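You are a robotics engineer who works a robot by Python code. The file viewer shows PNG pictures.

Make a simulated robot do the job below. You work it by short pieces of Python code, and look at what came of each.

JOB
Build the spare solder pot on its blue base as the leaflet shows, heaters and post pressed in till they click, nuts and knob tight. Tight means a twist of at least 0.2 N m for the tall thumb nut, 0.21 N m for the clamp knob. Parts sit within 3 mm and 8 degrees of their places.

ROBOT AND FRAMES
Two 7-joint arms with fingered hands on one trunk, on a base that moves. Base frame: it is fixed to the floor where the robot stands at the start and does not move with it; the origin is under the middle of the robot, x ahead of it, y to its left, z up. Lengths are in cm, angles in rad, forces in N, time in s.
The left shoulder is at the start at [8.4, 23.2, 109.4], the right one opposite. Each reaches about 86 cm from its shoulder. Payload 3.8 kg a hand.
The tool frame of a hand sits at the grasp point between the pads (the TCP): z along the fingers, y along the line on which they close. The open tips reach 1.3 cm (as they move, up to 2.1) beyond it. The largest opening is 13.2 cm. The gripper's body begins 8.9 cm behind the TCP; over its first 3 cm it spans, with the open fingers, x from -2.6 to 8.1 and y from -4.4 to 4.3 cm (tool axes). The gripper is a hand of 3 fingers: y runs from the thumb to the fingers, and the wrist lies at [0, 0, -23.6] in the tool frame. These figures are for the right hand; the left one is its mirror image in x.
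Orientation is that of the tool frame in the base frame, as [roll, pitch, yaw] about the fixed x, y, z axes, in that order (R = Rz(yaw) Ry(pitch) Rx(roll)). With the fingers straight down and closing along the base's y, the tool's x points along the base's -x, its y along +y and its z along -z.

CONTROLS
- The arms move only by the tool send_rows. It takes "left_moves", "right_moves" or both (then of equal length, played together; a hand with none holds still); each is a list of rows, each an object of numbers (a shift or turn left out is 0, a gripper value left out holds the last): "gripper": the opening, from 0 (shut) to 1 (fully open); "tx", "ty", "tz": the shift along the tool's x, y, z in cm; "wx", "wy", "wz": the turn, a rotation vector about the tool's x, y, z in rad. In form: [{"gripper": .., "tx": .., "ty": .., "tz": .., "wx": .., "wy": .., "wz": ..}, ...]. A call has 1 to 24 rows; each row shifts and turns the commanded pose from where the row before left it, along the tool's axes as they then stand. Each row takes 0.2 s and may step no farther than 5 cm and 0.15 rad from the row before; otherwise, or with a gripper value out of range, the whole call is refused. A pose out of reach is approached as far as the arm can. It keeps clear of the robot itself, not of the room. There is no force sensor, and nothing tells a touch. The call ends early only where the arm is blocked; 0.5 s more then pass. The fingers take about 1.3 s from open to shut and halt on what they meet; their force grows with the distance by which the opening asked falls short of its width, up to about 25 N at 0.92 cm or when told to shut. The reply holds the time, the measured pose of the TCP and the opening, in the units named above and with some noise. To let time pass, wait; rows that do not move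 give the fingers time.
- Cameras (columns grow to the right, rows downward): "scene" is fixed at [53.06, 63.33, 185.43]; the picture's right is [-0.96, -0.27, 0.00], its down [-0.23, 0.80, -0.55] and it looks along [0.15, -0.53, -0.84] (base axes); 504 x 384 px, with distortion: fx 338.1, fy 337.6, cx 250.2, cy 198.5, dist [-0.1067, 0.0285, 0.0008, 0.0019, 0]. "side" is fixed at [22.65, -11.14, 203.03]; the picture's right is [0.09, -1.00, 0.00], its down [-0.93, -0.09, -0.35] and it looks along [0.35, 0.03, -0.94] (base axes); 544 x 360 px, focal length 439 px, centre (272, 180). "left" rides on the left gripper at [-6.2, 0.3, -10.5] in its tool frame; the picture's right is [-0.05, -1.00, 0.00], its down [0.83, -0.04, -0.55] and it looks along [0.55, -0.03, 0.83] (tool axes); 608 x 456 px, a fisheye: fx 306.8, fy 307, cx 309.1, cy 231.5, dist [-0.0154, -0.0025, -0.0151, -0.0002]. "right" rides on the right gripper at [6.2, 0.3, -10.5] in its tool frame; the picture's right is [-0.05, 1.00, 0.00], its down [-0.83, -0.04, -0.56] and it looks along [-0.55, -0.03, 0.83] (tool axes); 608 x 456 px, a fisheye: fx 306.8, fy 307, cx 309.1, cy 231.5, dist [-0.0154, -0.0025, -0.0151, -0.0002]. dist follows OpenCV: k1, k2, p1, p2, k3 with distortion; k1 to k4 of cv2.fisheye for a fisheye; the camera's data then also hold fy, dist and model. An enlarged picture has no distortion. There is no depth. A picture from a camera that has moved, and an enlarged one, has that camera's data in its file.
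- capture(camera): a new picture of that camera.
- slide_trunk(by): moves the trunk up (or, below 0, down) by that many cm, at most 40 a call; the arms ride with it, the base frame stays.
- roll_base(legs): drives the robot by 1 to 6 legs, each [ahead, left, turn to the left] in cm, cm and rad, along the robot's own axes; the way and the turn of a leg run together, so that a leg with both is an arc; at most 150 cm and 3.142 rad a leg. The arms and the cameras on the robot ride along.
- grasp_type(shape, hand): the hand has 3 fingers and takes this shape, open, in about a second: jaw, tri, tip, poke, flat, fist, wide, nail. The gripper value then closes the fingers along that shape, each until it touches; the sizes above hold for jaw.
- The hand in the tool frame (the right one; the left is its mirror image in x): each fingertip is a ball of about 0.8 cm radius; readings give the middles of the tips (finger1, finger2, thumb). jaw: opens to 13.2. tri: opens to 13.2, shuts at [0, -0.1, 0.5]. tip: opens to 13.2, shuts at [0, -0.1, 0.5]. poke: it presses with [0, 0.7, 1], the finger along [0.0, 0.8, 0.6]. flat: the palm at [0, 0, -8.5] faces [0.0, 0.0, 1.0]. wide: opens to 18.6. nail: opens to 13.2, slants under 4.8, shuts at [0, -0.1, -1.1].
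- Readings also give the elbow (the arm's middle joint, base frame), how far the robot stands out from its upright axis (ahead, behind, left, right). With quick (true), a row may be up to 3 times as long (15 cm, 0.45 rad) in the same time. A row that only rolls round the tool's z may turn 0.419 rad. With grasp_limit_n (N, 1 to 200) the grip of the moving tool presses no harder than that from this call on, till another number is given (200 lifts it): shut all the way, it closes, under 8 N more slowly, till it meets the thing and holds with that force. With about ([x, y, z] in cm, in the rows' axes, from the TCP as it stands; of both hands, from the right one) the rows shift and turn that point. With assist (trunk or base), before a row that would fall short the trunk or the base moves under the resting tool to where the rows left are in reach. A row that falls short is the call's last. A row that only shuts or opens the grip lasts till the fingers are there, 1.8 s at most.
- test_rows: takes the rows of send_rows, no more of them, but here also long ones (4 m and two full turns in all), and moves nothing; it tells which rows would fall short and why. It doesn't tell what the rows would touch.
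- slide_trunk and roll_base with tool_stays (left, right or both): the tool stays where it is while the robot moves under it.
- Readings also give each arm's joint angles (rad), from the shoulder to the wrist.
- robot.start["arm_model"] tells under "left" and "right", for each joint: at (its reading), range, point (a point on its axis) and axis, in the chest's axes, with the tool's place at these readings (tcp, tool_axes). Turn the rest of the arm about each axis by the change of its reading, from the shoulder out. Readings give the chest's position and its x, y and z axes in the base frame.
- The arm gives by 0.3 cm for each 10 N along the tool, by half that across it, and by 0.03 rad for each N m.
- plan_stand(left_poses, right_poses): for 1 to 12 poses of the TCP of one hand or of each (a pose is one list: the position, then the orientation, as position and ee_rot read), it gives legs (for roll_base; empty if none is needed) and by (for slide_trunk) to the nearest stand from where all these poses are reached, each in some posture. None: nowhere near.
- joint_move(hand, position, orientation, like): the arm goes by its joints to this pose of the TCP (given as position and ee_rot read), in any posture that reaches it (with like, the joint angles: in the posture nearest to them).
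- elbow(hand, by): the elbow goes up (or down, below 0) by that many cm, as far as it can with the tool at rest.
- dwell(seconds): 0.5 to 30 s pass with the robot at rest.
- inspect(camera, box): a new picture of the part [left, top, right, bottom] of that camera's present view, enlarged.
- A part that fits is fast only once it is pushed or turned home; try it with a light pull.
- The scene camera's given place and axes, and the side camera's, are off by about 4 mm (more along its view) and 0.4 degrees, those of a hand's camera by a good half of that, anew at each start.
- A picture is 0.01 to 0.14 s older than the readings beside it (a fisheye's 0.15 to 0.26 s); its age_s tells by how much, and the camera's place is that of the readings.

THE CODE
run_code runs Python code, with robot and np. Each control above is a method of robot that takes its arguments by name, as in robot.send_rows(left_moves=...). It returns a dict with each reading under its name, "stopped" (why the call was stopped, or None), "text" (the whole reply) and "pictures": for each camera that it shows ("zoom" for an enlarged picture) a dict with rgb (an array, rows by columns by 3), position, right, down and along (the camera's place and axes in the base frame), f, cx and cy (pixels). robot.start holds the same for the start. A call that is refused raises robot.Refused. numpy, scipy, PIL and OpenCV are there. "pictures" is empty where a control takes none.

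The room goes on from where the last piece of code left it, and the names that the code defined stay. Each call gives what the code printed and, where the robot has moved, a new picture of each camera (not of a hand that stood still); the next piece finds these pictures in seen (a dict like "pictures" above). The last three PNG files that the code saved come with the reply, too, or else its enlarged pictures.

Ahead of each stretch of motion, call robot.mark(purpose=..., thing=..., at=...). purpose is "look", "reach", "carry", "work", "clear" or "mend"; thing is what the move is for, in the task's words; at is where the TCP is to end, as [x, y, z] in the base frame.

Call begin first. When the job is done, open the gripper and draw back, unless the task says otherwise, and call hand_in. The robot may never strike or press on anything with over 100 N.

Request:
begin()

```text
The code runs in /workdir/runs/start0.
time: 0.0
left_position: [49.14, 22.06, 118.54]
left_ee_rot: [3.141, -0.001, -3.141]
left_finger_gap: 13.2
left_shape: jaw
left_fingertips: [[-1.21, 7.4, 0.54], [1.26, 7.37, 0.52], [-0.04, -7.5, 0.41]]
left_joint angles: [2.662, 1.192, -1.51, 1.344, -1.03, 2.011, -0.754]
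left_elbow: [29.53, 39.32, 128.13]
right_position: [38.78, -20.57, 108.98]
right_ee_rot: [-3.141, 0.0, 3.141]
right_finger_gap: 13.2
right_shape: jaw
right_fingertips: [[1.2, 7.41, 0.5], [-1.22, 7.43, 0.44], [-0.02, -7.49, 0.45]]
right_joint angles: [2.122, 1.339, -0.84, 1.995, 2.126, -2.011, -0.239]
right_elbow: [30.08, -45.61, 118.53]
trunk travel left (down, up): [-37.5, 10.7]
robot x, y, heading: [-0.14, 0.29, -0.005]
stands out: [57.8, 28.0, 46.5, 52.7]
chest position: [4.05, -0.02, 107.52]
chest axes: [[0.8929, 0.0, -0.4503], [0.0, 1.0, 0.0], [0.4503, 0.0, 0.8929]]
at 0 s; pictures: scene, right, left, side
```

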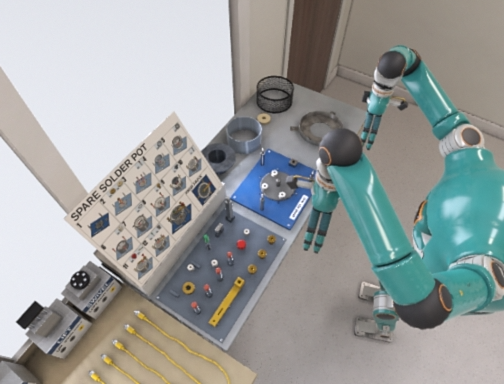

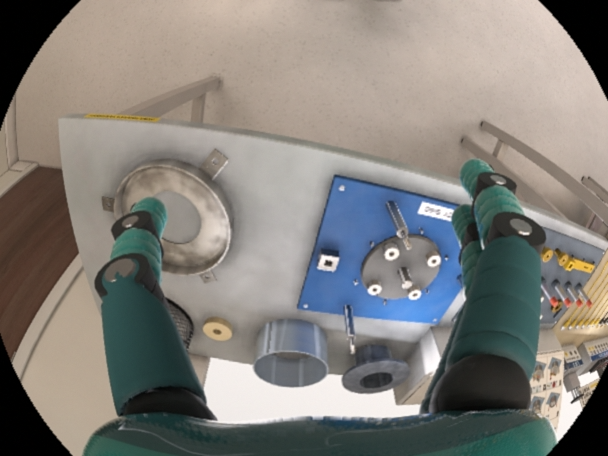

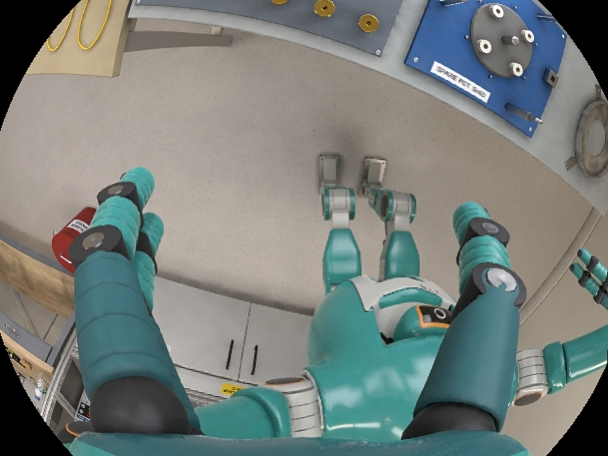

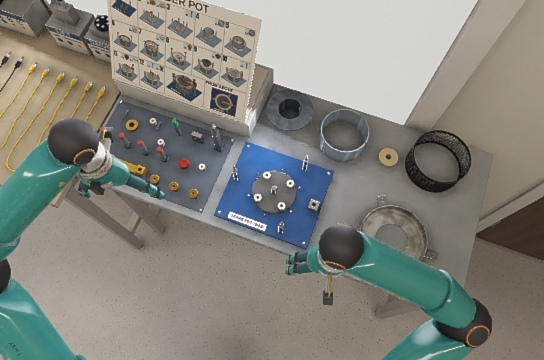

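```python
from PIL import Image
import os
def save(p,name,scale=1):
    im=Image.fromarray(p['rgb'])
    if scale!=1: im=im.resize((int(im.width*scale),int(im.height*scale)),Image.LANCZOS)
    im.save(name)
def insp(cam,box,name=None):
    r=robot.inspect(camera=cam,box=box)
    p=r['pictures']['zoom']
    if name: save(p,name)
    return p
p=insp('scene',[60,105,230,295],'a.png')
print(p['rgb'].shape,{k:v for k,v in p.items() if k!='rgb'})
p=insp('side',[100,0,270,125],'b.png')
p=insp('side',[95,90,345,255],'c.png')
print(robot.start.keys()); print(robot.start['arm_model'])
```

```text
(383, 504, 3) {'position': array([ 53.06,  63.33, 185.43]), 'right': array([-0.9619, -0.2736,  0.    ]), 'down': array([-0.2288,  0.8044, -0.5482]), 'along': array([ 0.15  , -0.5273, -0.8364]), 'f': 650.8, 'cx': 463.0, 'cy': 188.6, 'age_s': 0.021}
dict_keys(['stopped', 'text', 'time', 'left_position', 'left_ee_rot', 'left_finger_gap', 'left_shape', 'left_fingertips', 'left_joint angles', 'left_elbow', 'right_position', 'right_ee_rot', 'right_finger_gap', 'right_shape', 'right_fingertips', 'right_joint angles', 'right_elbow', 'trunk travel left (down, up)', 'robot x, y, heading', 'stands out', 'chest position', 'chest axes', 'pictures', 'arm_model'])
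{'left': {'at': [2.66233, 1.19293, -1.50988, 1.34355, -1.02974, 2.00992, -0.75381], 'range': [[-1.15192, 2.96706], [-0.40143, 2.56563], [-2.56563, 2.56563], [0.03491, 2.51327], [-2.86234, 2.86234], [-2.00713, 2.00713], [-3.00197, 3.00197]], 'point': [[2.0, 17.39, 0.0], [2.94, 23.15, 3.68], [5.74, 28.76, 11.05], [13.17, 39.45, 29.72], [17.24, 35.38, 37.86], [24.57, 22.05, 51.21], [27.05, 22.05, 46.3]], 'axis': [[0.0, -0.9553, -0.2955], [-0.8873, -0.1363, 0.4406], [-0.2892, -0.5797, -0.7618], [0.9075, 0.0872, -0.4109], [-0.3619, 0.6588, -0.6596], [0.6501, 0.6855, 0.3279], [-0.4509, 0.0006, 0.8926]], 'slides': [False, False, False, False, False, False, False], 'tcp': [35.22, 22.04, 30.11], 'tool_axes': [[-0.8926, -0.0014, -0.4509], [-0.001, 1.0, -0.0012], [0.4509, -0.0006, -0.8926]]}, 'right': {'at': [2.12215, 1.33832, -0.83898, 1.99543, 2.12599, -2.0101, -0.23981], 'range': [[-1.15192, 2.96706], [-0.40143, 2.56563], [-2.56563, 2.56563], [0.03491, 2.51327], [-2.86234, 2.86234], [-2.00713, 2.00713], [-3.00197, 3.00197]], 'point': [[2.0, -17.39, 0.0], [3.74, -23.37, 2.97], [7.92, -30.57, 7.89], [18.26, -45.52, 21.59], [19.67, -38.39, 28.42], [19.68, -20.6, 38.07], [22.15, -20.6, 33.15]], 'axis': [[0.0, -0.9553, 0.2955], [0.5238, -0.2517, -0.8138], [0.4324, -0.7446, 0.5086], [-0.8801, -0.2259, 0.4176], [0.0005, 0.8791, 0.4766], [0.8674, -0.2376, 0.4373], [0.4502, 0.0001, -0.8929]], 'slides': [False, False, False, False, False, False, False], 'tcp': [30.32, -20.6, 16.96], 'tool_axes': [[-0.8929, 0.0001, -0.4502], [0.0001, 1.0, 0.0001], [0.4502, 0.0001, -0.8929]]}}
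at 0 s; pictures: a.png, b.png, c.png
```

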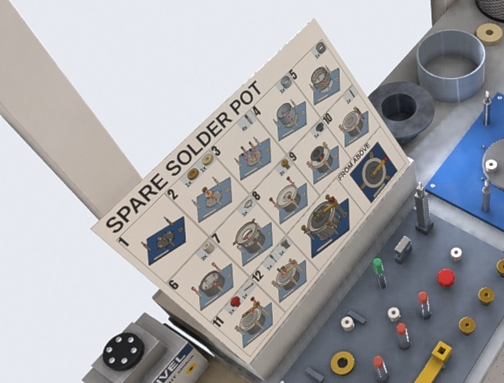

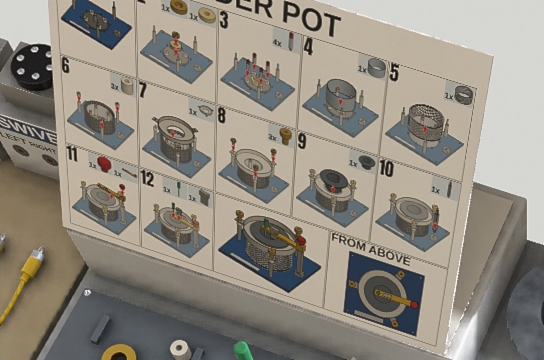

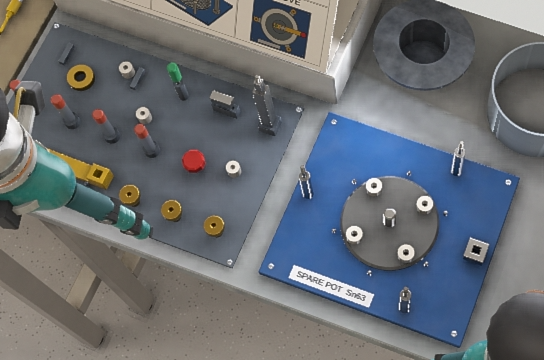

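```python
def grid(ps,name,cols=2,scale=1.5):
    h=max(p['rgb'].shape[0] for p in ps); w=max(p['rgb'].shape[1] for p in ps)
    rows=(len(ps)+cols-1)//cols
    im=np.zeros((h*rows,w*cols,3),np.uint8)
    for i,p in enumerate(ps):
        a=p['rgb']; im[(i//cols)*h:(i//cols)*h+a.shape[0],(i%cols)*w:(i%cols)*w+a.shape[1]]=a
    im=Image.fromarray(im)
    if scale!=1: im=im.resize((int(im.width*scale),int(im.height*scale)),Image.LANCZOS)
    im.save(name)
ps=[insp('side',b) for b in ([105,0,175,46],[160,0,230,46+0],[195,10,265,56],[108,22,178,68])]
grid(ps,'a.png')
ps=[insp('side',b) for b in ([160,38,230,84],[195,42,265,88],[108,54,178,100],[160,68,240,120])]
grid(ps,'b.png')
```

```text
at 0 s; pictures: a.png, b.png
```

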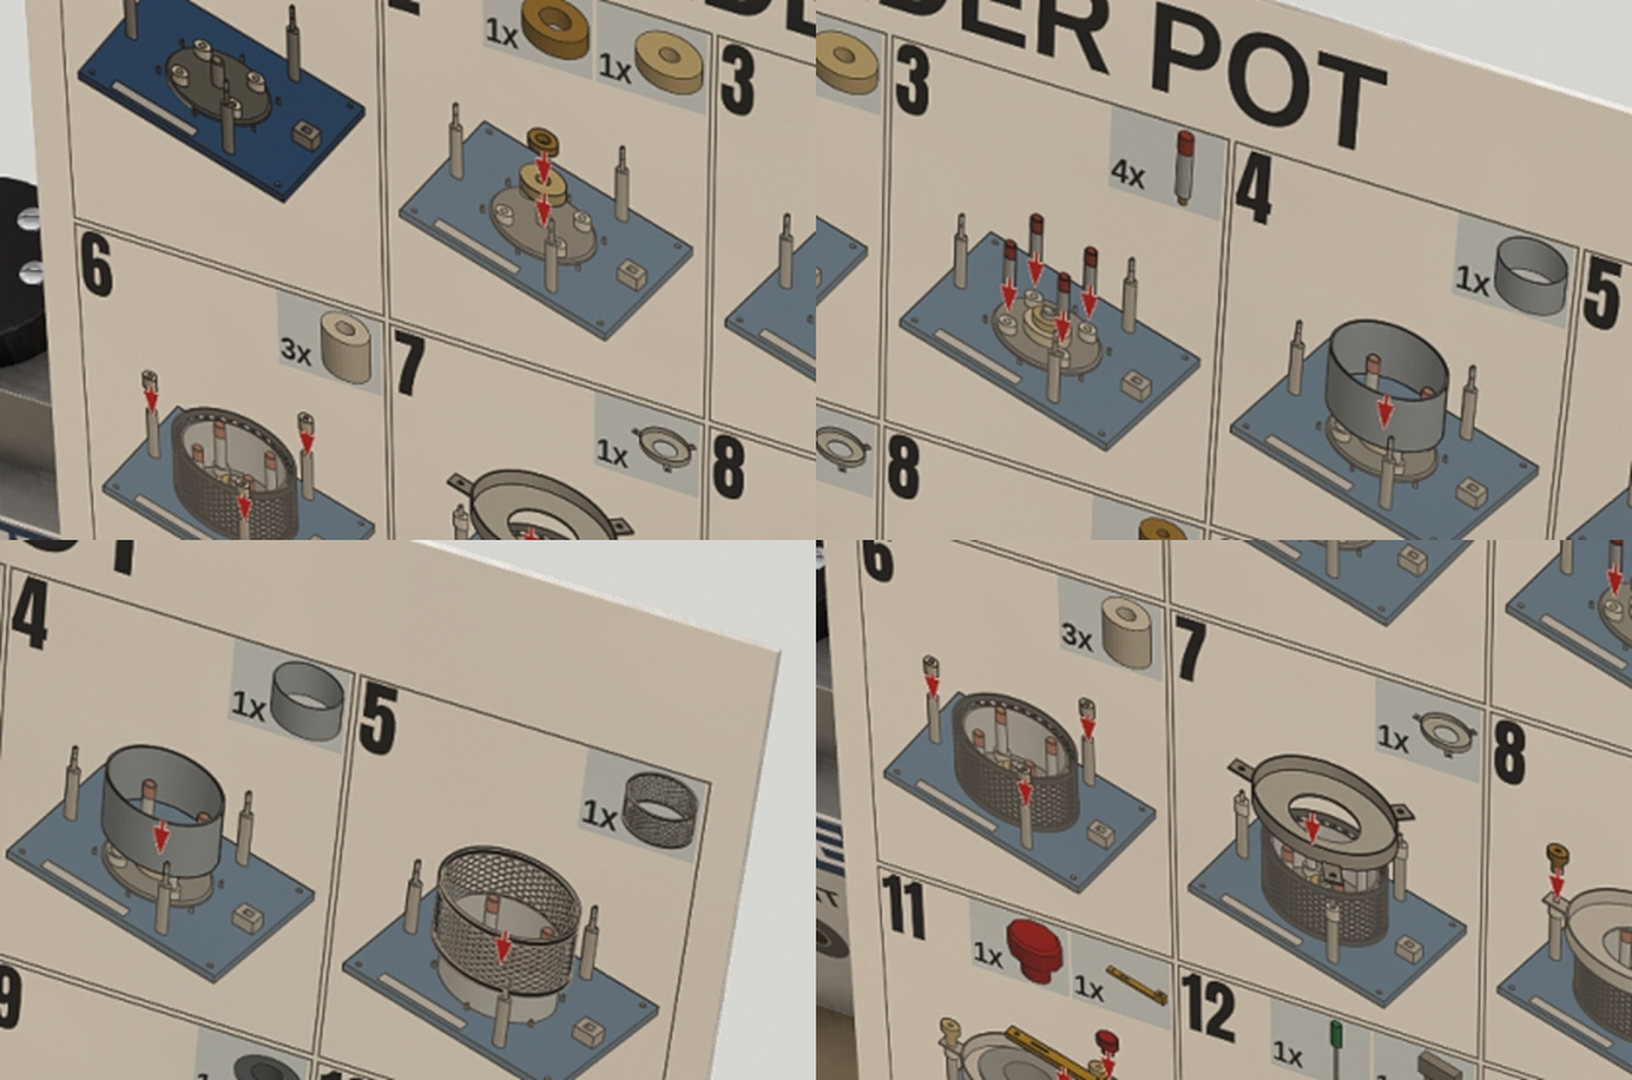

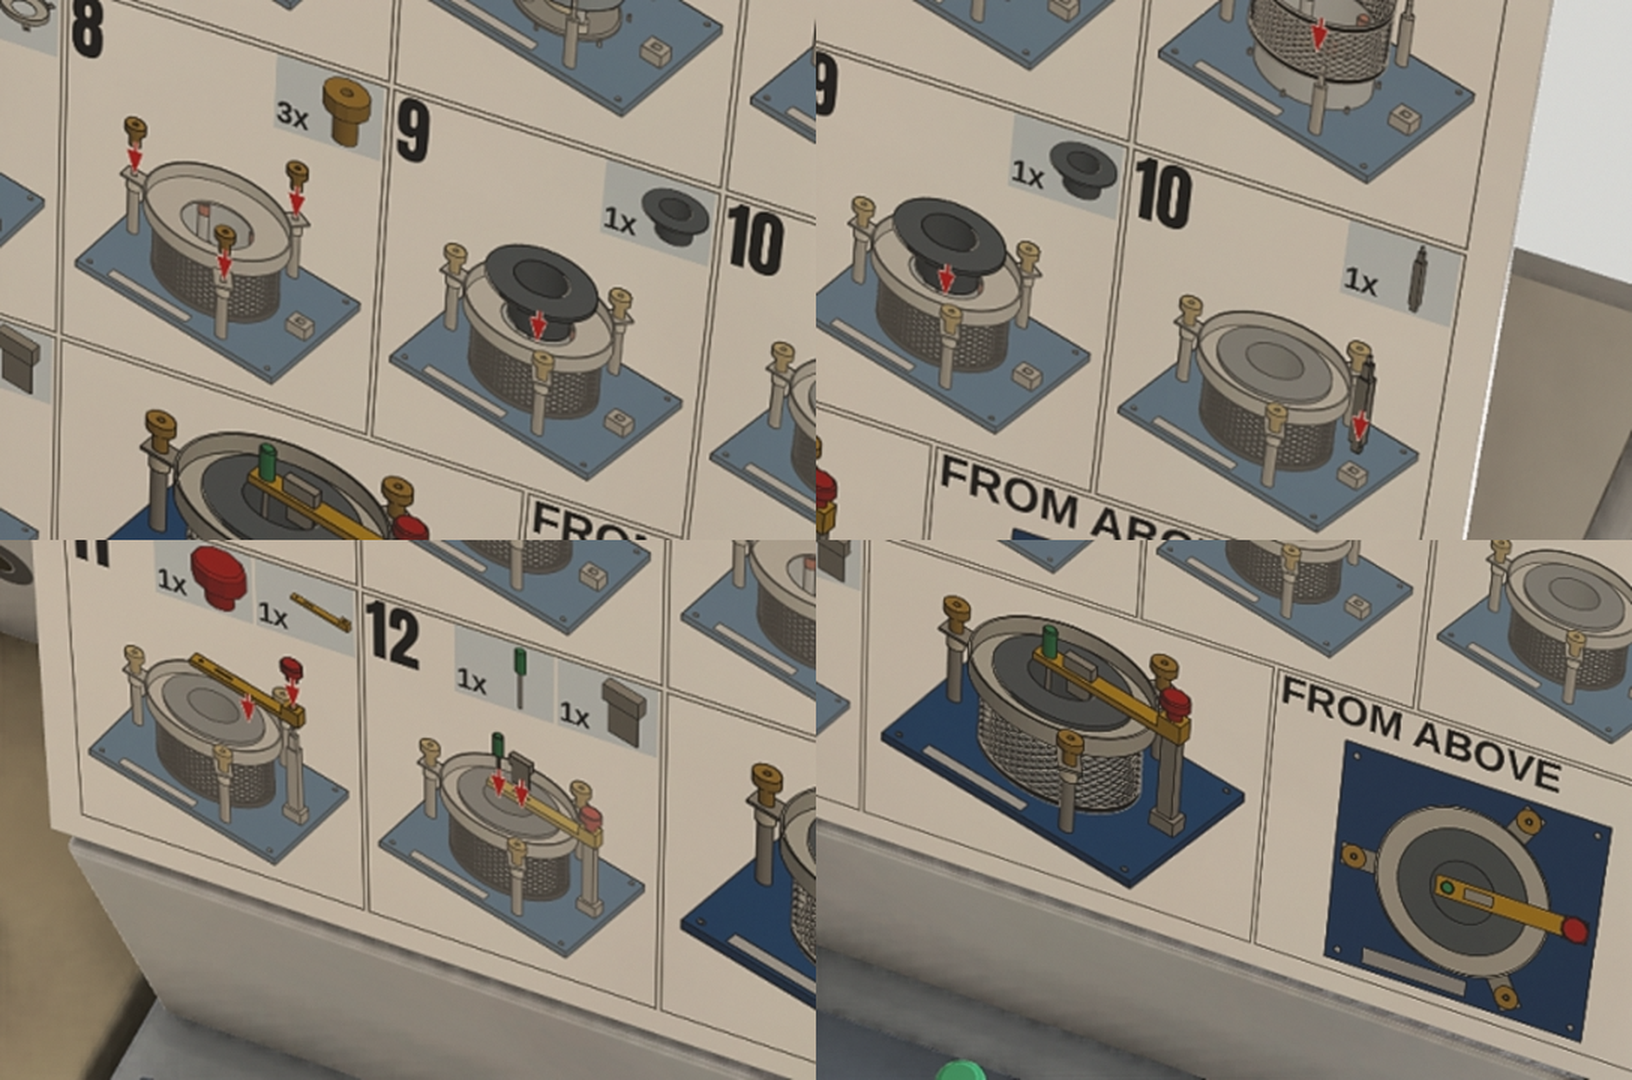

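```python
ps=[insp('side',b) for b in ([110,95,190,148],[165,105,245,158],[110,135,190,188],[150,150,230,203])]
grid(ps,'a.png')
ps=[insp('scene',b) for b in ([150,250,220,303],[180,215,250,268],[195,275,265,328],[215,225,285,278])]
grid(ps,'b.png')
ps=[insp('side',b) for b in ([215,135,345,255],[255,80,385,170],[365,120,485,200],[350,185,450,265])]
grid(ps,'c.png')
```

```text
at 0 s; pictures: a.png, b.png, c.png
```

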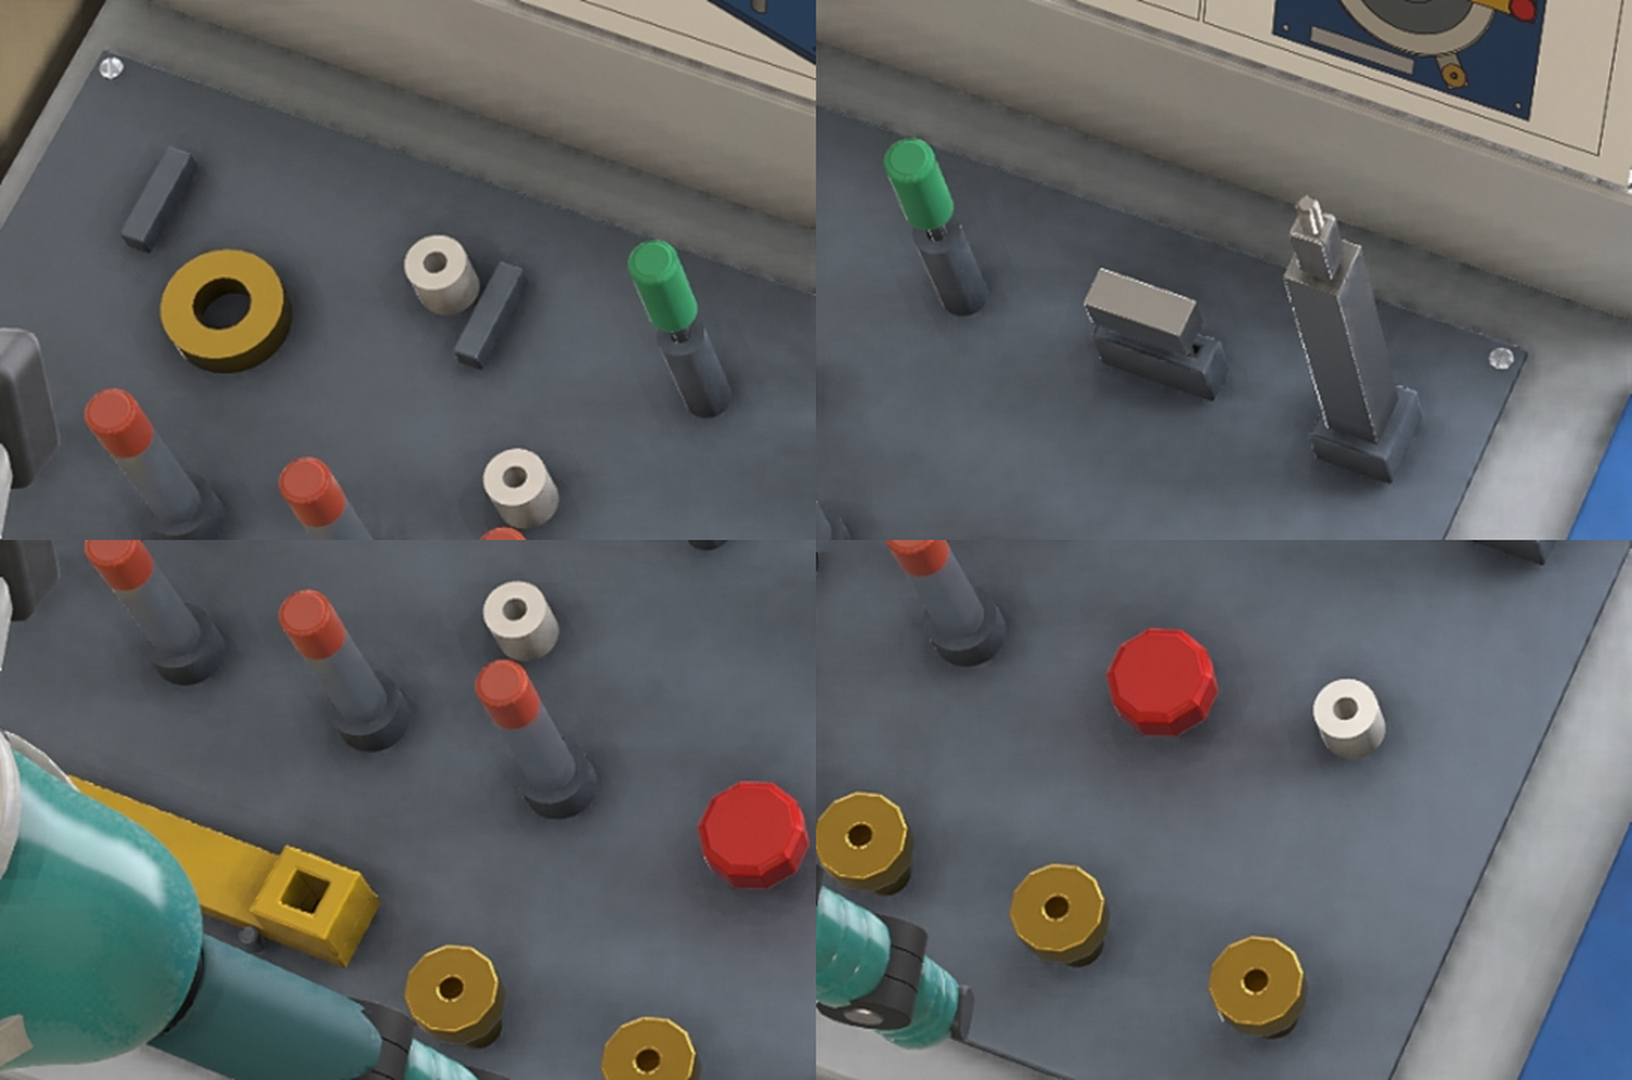

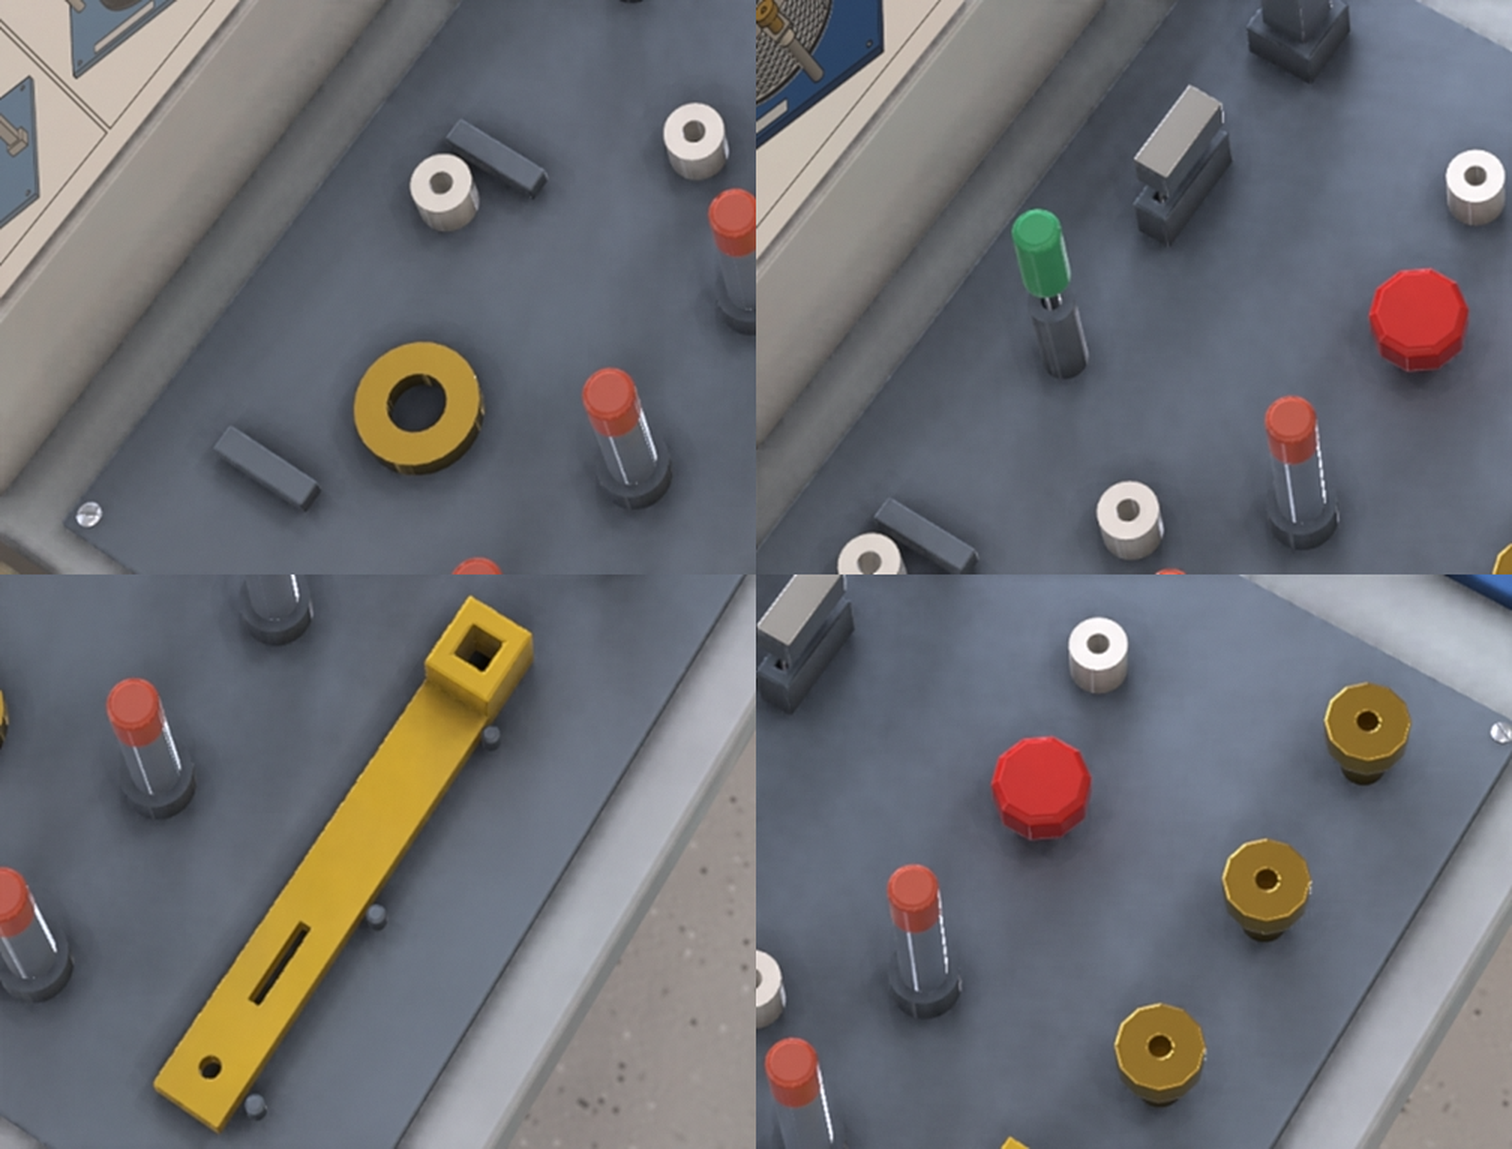

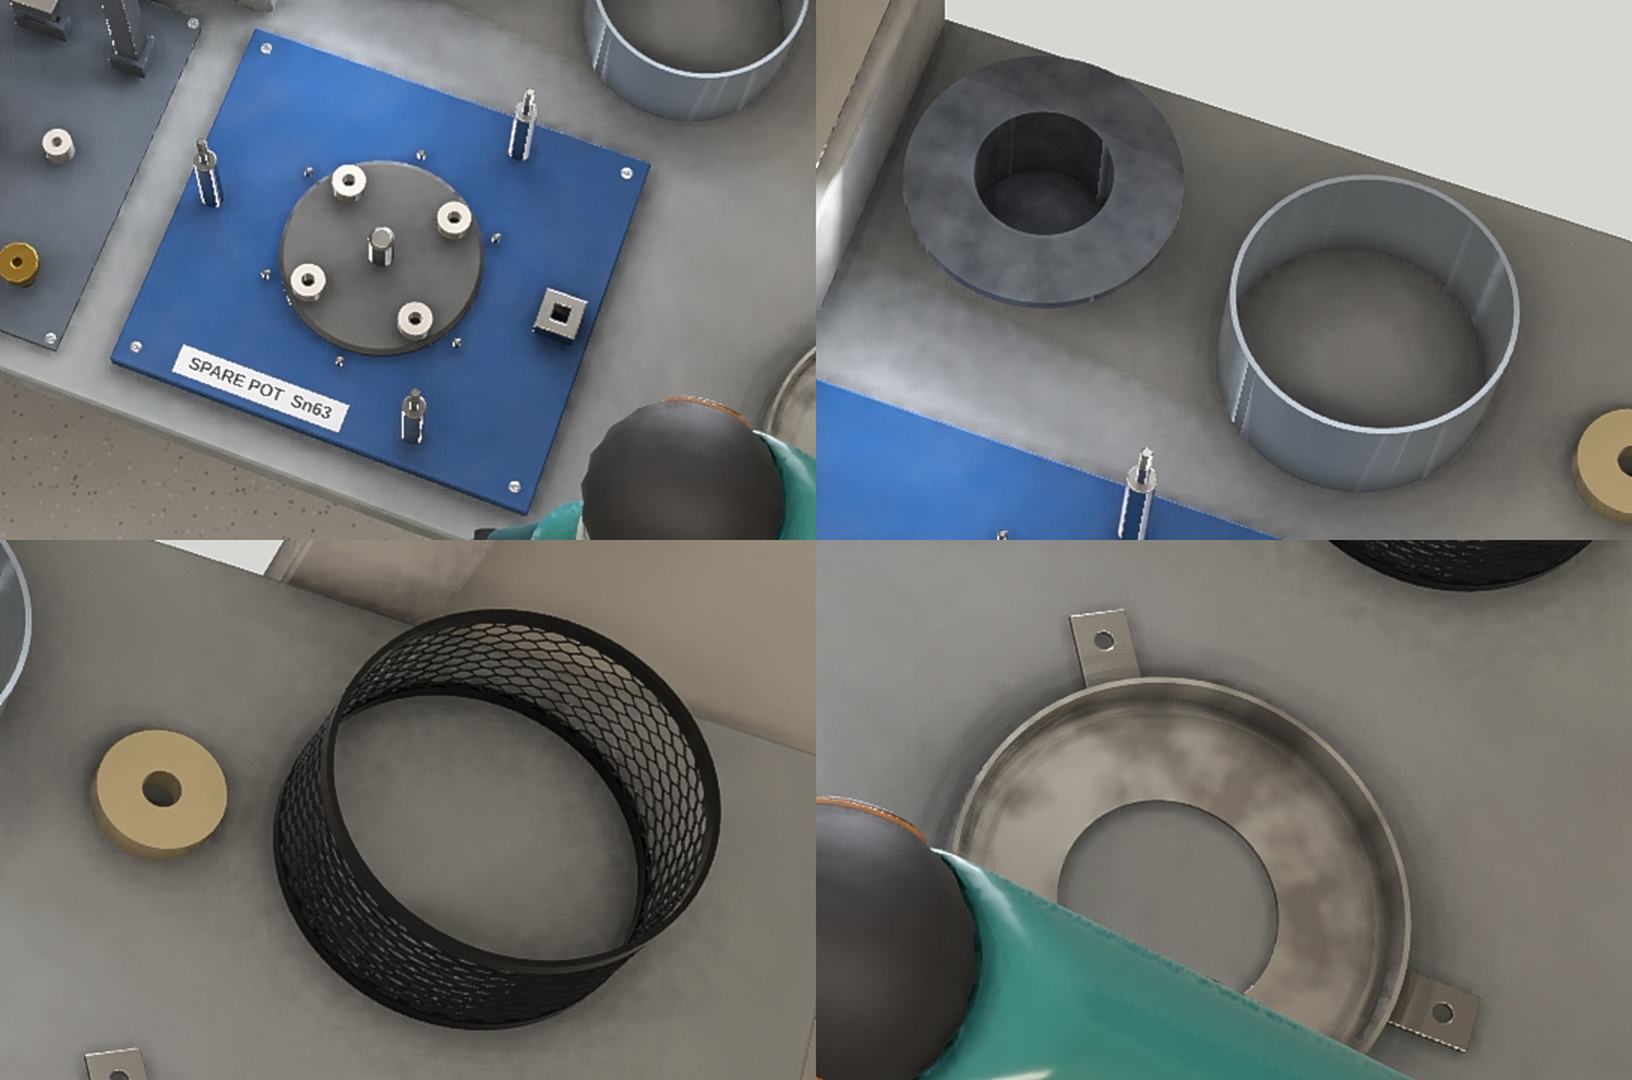

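```python
import time, cv2, pickle
from scipy.spatial.transform import Rotation as Rot
from scipy.optimize import least_squares
np.set_printoptions(precision=3,suppress=True,linewidth=160)
t=time.time()
for cam in ['side','scene','left','right']:
    p=robot.capture(camera=cam)['pictures'][cam]
    print(cam,p['rgb'].shape,{k:v for k,v in p.items() if k!='rgb'})
print(time.time()-t)
t=time.time()
p=insp('right',[350,220,450,295],'a.png'); print(p['rgb'].shape,{k:v for k,v in p.items() if k!='rgb'})
p=insp('side',[230,160,320,220],'b.png'); print(p['rgb'].shape,{k:v for k,v in p.items() if k!='rgb'})
p=insp('left',[450,0,550,75],'c.png'); print(p['rgb'].shape,{k:v for k,v in p.items() if k!='rgb'})
print(time.time()-t)
r=robot.capture(camera='side'); print(r.keys()); print(r['text'])
```

```text
side (360, 544, 3) {'position': array([ 22.65, -11.14, 203.03]), 'right': array([ 0.094, -0.996,  0.   ]), 'down': array([-0.932, -0.088, -0.353]), 'along': array([ 0.351,  0.033, -0.936]), 'f': 438.9, 'cx': 272.0, 'cy': 180.0, 'age_s': 0.048}
scene (384, 504, 3) {'position': array([ 53.06,  63.33, 185.43]), 'right': array([-0.962, -0.274,  0.   ]), 'down': array([-0.229,  0.804, -0.548]), 'along': array([ 0.15 , -0.527, -0.836]), 'f': 338.1, 'cx': 250.2, 'cy': 198.5, 'fy': 337.6, 'dist': array([-0.107,  0.029,  0.001,  0.002,  0.   ]), 'model': 'radial', 'age_s': 0.021}
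left (456, 608, 3) {'position': array([ 55.44,  22.35, 128.9 ]), 'right': array([ 0.052, -0.999,  0.001]), 'down': array([-0.831, -0.043,  0.555]), 'along': array([-0.554, -0.03 , -0.832]), 'f': 306.8, 'cx': 309.1, 'cy': 231.5, 'fy': 307.0, 'dist': array([-0.015, -0.003, -0.015, -0.   ]), 'model': 'fisheye', 'age_s': 0.169}
right (456, 608, 3) {'position': array([ 32.59, -20.25, 119.5 ]), 'right': array([ 0.053,  0.999, -0.   ]), 'down': array([ 0.831, -0.044,  0.554]), 'along': array([ 0.553, -0.03 , -0.832]), 'f': 306.8, 'cx': 309.1, 'cy': 231.5, 'fy': 307.0, 'dist': array([-0.015, -0.003, -0.015, -0.   ]), 'model': 'fisheye', 'age_s': 0.189}
4.923614263534546
(608, 608, 3) {'position': array([ 32.59, -20.25, 119.5 ]), 'right': array([ 0.053,  0.999, -0.   ]), 'down': array([ 0.831, -0.044,  0.554]), 'along': array([ 0.553, -0.03 , -0.832]), 'f': 1639.6, 'cx': -219.9, 'cy': 150.7, 'age_s': 0.189}
(360, 544, 3) {'position': array([ 22.65, -11.14, 203.03]), 'right': array([ 0.094, -0.996,  0.   ]), 'down': array([-0.932, -0.088, -0.353]), 'along': array([ 0.351,  0.033, -0.936]), 'f': 2633.1, 'cx': 254.0, 'cy': 120.0, 'age_s': 0.048}
(608, 608, 3) {'position': array([ 55.44,  22.35, 128.9 ]), 'right': array([ 0.052, -0.999,  0.001]), 'down': array([-0.831, -0.043,  0.555]), 'along': array([-0.554, -0.03 , -0.832]), 'f': 382.6, 'cx': -212.7, 'cy': 820.3, 'age_s': 0.169}
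4.413792133331299
dict_keys(['stopped', 'text', 'taken', 'pictures'])
taken
at 0 s; pictures: a.png, b.png, c.png
```

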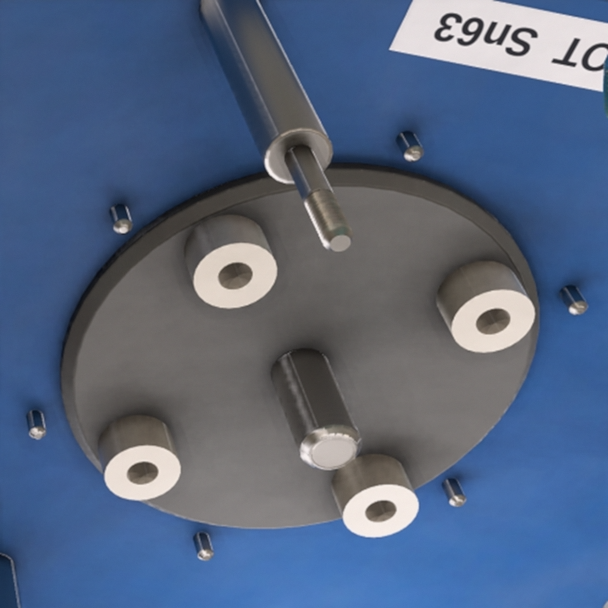

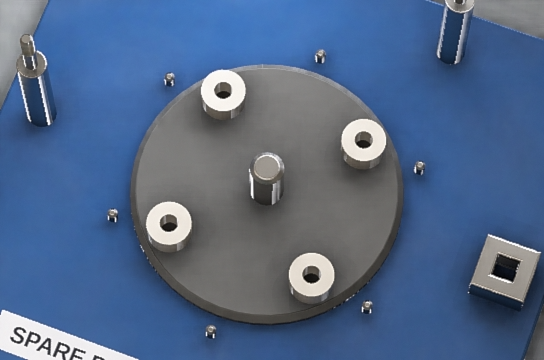

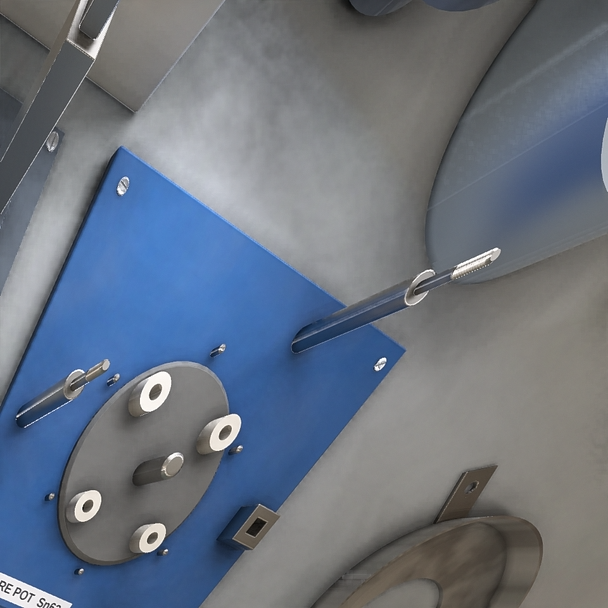

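```python
lib=r'''
import numpy as np, cv2, time, pickle
from PIL import Image, ImageDraw
from scipy.spatial.transform import Rotation as Rot
from scipy.optimize import least_squares
from scipy.ndimage import map_coordinates, gaussian_filter
CORR=globals().get('CORR',{c:np.zeros(6) for c in ['side','scene','left','right']})
def campose(p,corr=None):
    R=np.array([p['right'],p['down'],p['along']],float).T
    U,_,Vt=np.linalg.svd(R); R=U@Vt
    c=CORR[p['cam']] if corr is None else corr
    return np.array(p['position'],float)+R@c[:3], R@Rot.from_rotvec(c[3:]).as_matrix()
def proj(p,P,corr=None):
    o,R=campose(p,corr); q=(np.atleast_2d(P)-o)@R
    m=p.get('model')
    x=q[:,0]/q[:,2]; y=q[:,1]/q[:,2]
    if m=='fisheye':
        rr=np.hypot(q[:,0],q[:,1])+1e-12; th=np.arctan2(rr,q[:,2]); k=p['dist']
        td=th*(1+k[0]*th**2+k[1]*th**4+k[2]*th**6+k[3]*th**8)
        x=q[:,0]/rr*td; y=q[:,1]/rr*td
    elif m=='radial':
        k=p['dist']; r2=x*x+y*y; d=1+k[0]*r2+k[1]*r2*r2+k[4]*r2**3
        x,y=x*d+2*k[2]*x*y+k[3]*(r2+2*x*x), y*d+k[2]*(r2+2*y*y)+2*k[3]*x*y
    uv=np.c_[p['f']*x+p['cx'],p.get('fy',p['f'])*y+p['cy']]
    return uv if np.ndim(P)>1 else uv[0]
def camdir(p,u,v):
    x=(u-p['cx'])/p['f']; y=(v-p['cy'])/p.get('fy',p['f']); m=p.get('model')
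    if m=='fisheye':
        td=np.hypot(x,y)+1e-12; k=p['dist']; th=td
        for i in range(30): th=td/(1+k[0]*th**2+k[1]*th**4+k[2]*th**6+k[3]*th**8)
        d=np.array([x/td*np.sin(th),y/td*np.sin(th),np.cos(th)])
    elif m=='radial':
        xy=cv2.undistortPoints(np.array([[[x,y]]],float),np.eye(3),np.array(p['dist'],float))[0,0]
        d=np.array([xy[0],xy[1],1])
    else: d=np.array([x,y,1.])
    return d/np.linalg.norm(d)
def ray(p,u,v,corr=None):
    o,R=campose(p,corr); return o,R@camdir(p,u,v)
def atz(p,u,v,z):
    o,d=ray(p,u,v); return o+d*(z-o[2])/d[2]
def tri(rays):
    A=np.zeros((3,3)); b=np.zeros(3)
    for o,d in rays:
        M=np.eye(3)-np.outer(d,d); A+=M; b+=M@o
    P=np.linalg.solve(A,b)
    return P,[round(float(np.linalg.norm(np.cross(P-o,d))),3) for o,d in rays]
def cap(cam):
    p=dict(robot.capture(camera=cam)['pictures'][cam]); p['cam']=cam; return p
def insp(cam,box,name=None):
    p=dict(robot.inspect(camera=cam,box=[float(b) for b in box])['pictures']['zoom']); p['cam']=cam
    if name: save(p,name)
    return p
FULL=globals().get('FULL',{})
def look(cam,P,size,full=None):
    """enlarged picture round P, about size cm across"""
    f=full or FULL[cam]
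    uv=proj(f,P); o,R=campose(f); h=max(size/2*f['f']/np.linalg.norm(np.array(P)-o),8)
    H,W=f['rgb'].shape[:2]
    hx=h*(W/H if cam in('side','scene') else 1)
    box=[max(0,uv[0]-hx),max(0,uv[1]-h),min(W,uv[0]+hx),min(H,uv[1]+h)]
    return insp(cam,[round(b) for b in box])
def save(p,name,scale=1):
    im=Image.fromarray(p['rgb'] if isinstance(p,dict) else p)
    if scale!=1: im=im.resize((int(im.width*scale),int(im.height*scale)),Image.LANCZOS)
    im.save(name)
def grid(ps,name,cols=2,scale=1.0):
    A=[p['rgb'] if isinstance(p,dict) else p for p in ps]
    h=max(a.shape[0] for a in A); w=max(a.shape[1] for a in A)
    rows=(len(A)+cols-1)//cols
    im=np.zeros((h*rows,w*min(cols,len(A)),3),np.uint8)
    for i,a in enumerate(A): im[(i//cols)*h:(i//cols)*h+a.shape[0],(i%cols)*w:(i%cols)*w+a.shape[1]]=a
    save(im,name,scale)
def circ(C,r,n=72,a0=0,a1=2*np.pi):
    a=np.linspace(a0,a1,n,endpoint=False); return np.array(C,float)+np.c_[r*np.cos(a),r*np.sin(a),0*a]
def draw(p,pts=(),curves=(),col=(255,0,255),img=None):
    im=(p['rgb'] if img is None else img).copy()
    for c in curves:
        uv=proj(p,np.array(c))-0.5
        cv2.polylines(im,[np.round(np.clip(uv,-1e5,1e5)*16).astype(np.int32)],True,col,1,cv2.LINE_AA,4)
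    for P in pts:
        uv=np.clip(proj(p,np.array(P,float))-0.5,-1e5,1e5)
        for d in ([5,0],[0,5]):
            cv2.line(im,tuple(np.round((uv-d)*16).astype(int).tolist()),tuple(np.round((uv+d)*16).astype(int).tolist()),col,1,cv2.LINE_AA,4)
    return im
def fitcirc(p,C,r,w=0.25,fixr=False,arc=(0,2*np.pi),n=90,it=3,sign=0,sig=0.8):
    """fit a level circle at height C[2] to the picture's edges; gives centre, radius, rms, inlier share"""
    g=gaussian_filter(p['rgb'].astype(float),(sig,sig,0)); C=np.array(C,float)
    a=np.linspace(arc[0],arc[1],n,endpoint=False); N=np.c_[np.cos(a),np.sin(a),0*a]
    H,W=g.shape[:2]
    for k in range(it):
        s=np.linspace(-w,w,41)
        P=C+N[:,None,:]*(r+s)[None,:,None]
        uv=proj(p,P.reshape(-1,3))-0.5
        ins=((uv[:,0]>1)&(uv[:,0]<W-2)&(uv[:,1]>1)&(uv[:,1]<H-2)).reshape(n,-1).all(1)
        v=np.stack([map_coordinates(g[...,c],[uv[:,1],uv[:,0]],order=3,mode='nearest',prefilter=False) for c in range(3)],-1).reshape(n,-1,3)
        d=np.gradient(v,axis=1)
        m=np.linalg.norm(d,axis=2) if sign==0 else np.maximum(0,sign*d.sum(2))
        m[:,0]=m[:,-1]=0
        j=np.clip(m.argmax(1),1,len(s)-2); I=np.arange(n)
        den=m[I,j-1]-2*m[I,j]+m[I,j+1]; off=np.where(den<0,0.5*(m[I,j-1]-m[I,j+1])/np.minimum(den,-1e-9),0)
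        e=r+s[j]+off*(s[1]-s[0]); E=(C+N*e[:,None])[ins]
        def res(x): return np.hypot(E[:,0]-x[0],E[:,1]-x[1])-(r if fixr else x[2])
        x=least_squares(res,[C[0],C[1],r],loss='cauchy',f_scale=max(0.01,w/10)).x
        rr=res(x); C[:2]=x[:2]
        if not fixr: r=x[2]
        w=max(w*0.6,0.06)
    good=np.abs(rr)<0.04
    return C,r,float(np.sqrt(np.mean(rr[good]**2))) if good.any() else 9,float(good.mean())
'''
open('lib.py','w').write(lib); exec(lib)
for c in ['side','scene','left','right']: FULL[c]=cap(c)
A=insp('side',[215,135,345,255]); B=insp('scene',[228,140,328,230]); C_=insp('right',[295,170,475,330])
grid([A,B,C_],'a.png',cols=3)
print([ (p['rgb'].shape,p['f']) for p in (A,B,C_)])
```

```text
[((360, 544, 3), 1316.6), ((383, 504, 3), 1424.8), ((608, 608, 3), 894.7)]
at 0 s; pictures: a.png
```

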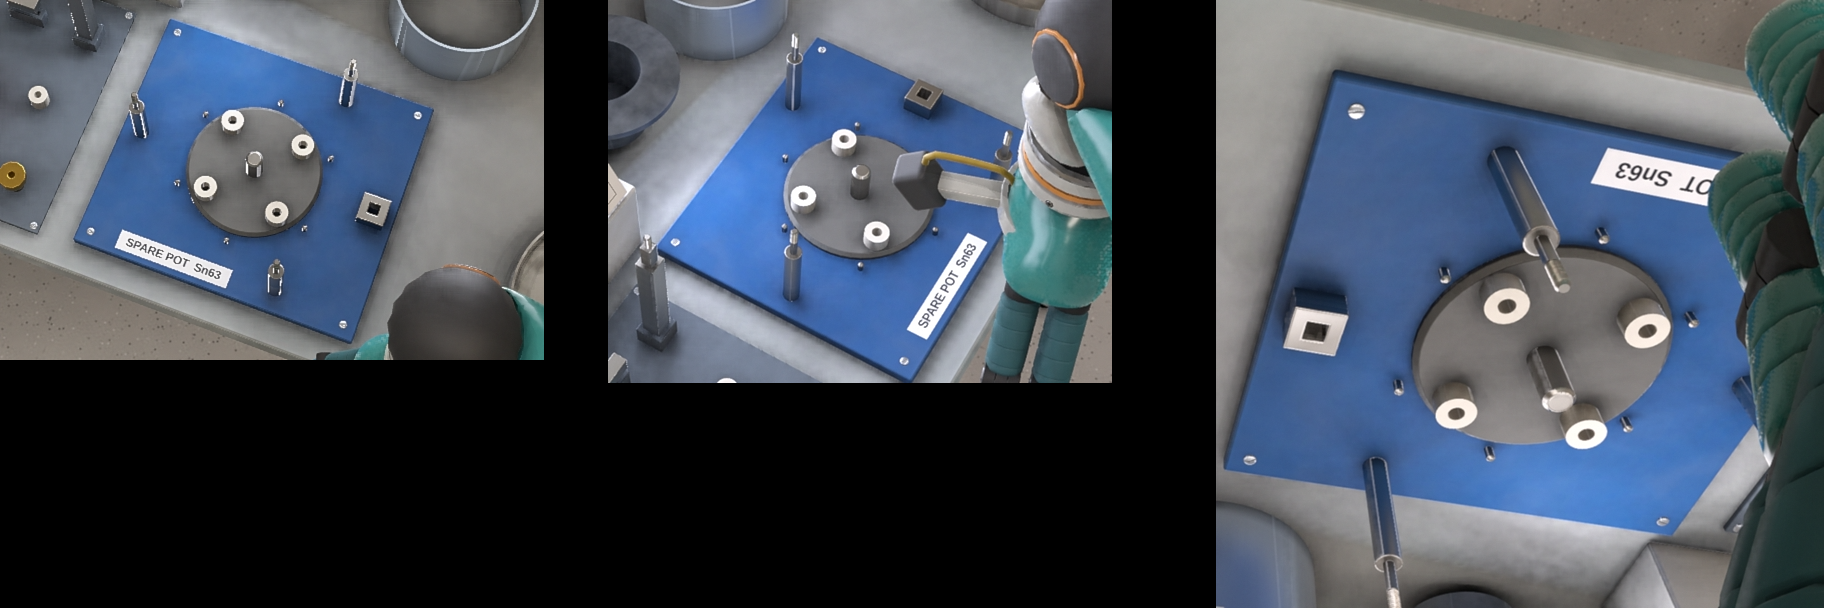

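```python
obs0={'s1':[(A,233,120),(B,195,197),(C_,370,434)],'s2':[(A,303,145),(B,236,141),(C_,240,413)],'s3':[(A,277,212),(C_,291,305)],'s4':[(A,205,186),(B,269,234),(C_,431,330)],
'pin':[(A,255,158),(B,253,173),(C_,342,401)],'bFL':[(A,177,32),(B,67,242),(C_,447,522)],'bFR':[(A,418,115),(B,214,50),(C_,33,460)],'bNR':[(A,343,324),(C_,140,111)],'bNL':[(A,91,231),(B,296,361)],
'psock':[(A,374,209),(B,315,93),(C_,99,331)],'stL':[(A,134,97),(B,186,232)],'stF':[(A,353,63),(B,187,37)],'stN':[(A,277,263),(B,400,133),(C_,348,288)]}
PT={}
for k,o in obs0.items():
    PT[k],e=tri([ray(*x) for x in o]); print(k,PT[k],e)
A2=insp('side',[95,90,245,220]); B2=insp('scene',[150,190,290,352]); A3=insp('side',[255,80,485,270]); B3=insp('scene',[195,70,355,180])
grid([A2,B2,A3,B3],'a.png',scale=1.5)
```

```text
s1 [67.354 -5.356 86.867] [0.28, 0.178, 0.114]
s2 [ 65.448 -12.132  86.887] [0.294, 0.215, 0.097]
s3 [ 58.92  -10.245  86.613] [0.181, 0.181]
s4 [60.542 -3.444 86.832] [0.297, 0.246, 0.053]
pin [63.064 -7.831 88.726] [0.3, 0.233, 0.075]
bFL [76.759  1.037 85.198] [0.238, 0.123, 0.145]
bFR [ 70.065 -22.912  85.384] [0.317, 0.186, 0.184]
bNR [ 49.427 -17.149  84.912] [0.153, 0.153]
bNL [55.811  6.764 85.127] [0.209, 0.209]
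psock [ 59.843 -19.175  86.877] [0.244, 0.104, 0.182]
stL [66.038  3.209 94.267] [0.086, 0.086]
stF [ 71.051 -16.006  94.408] [0.147, 0.147]
stN [ 51.89  -10.706  94.503] [0.198, 0.135, 0.081]
at 0 s; pictures: a.png
```

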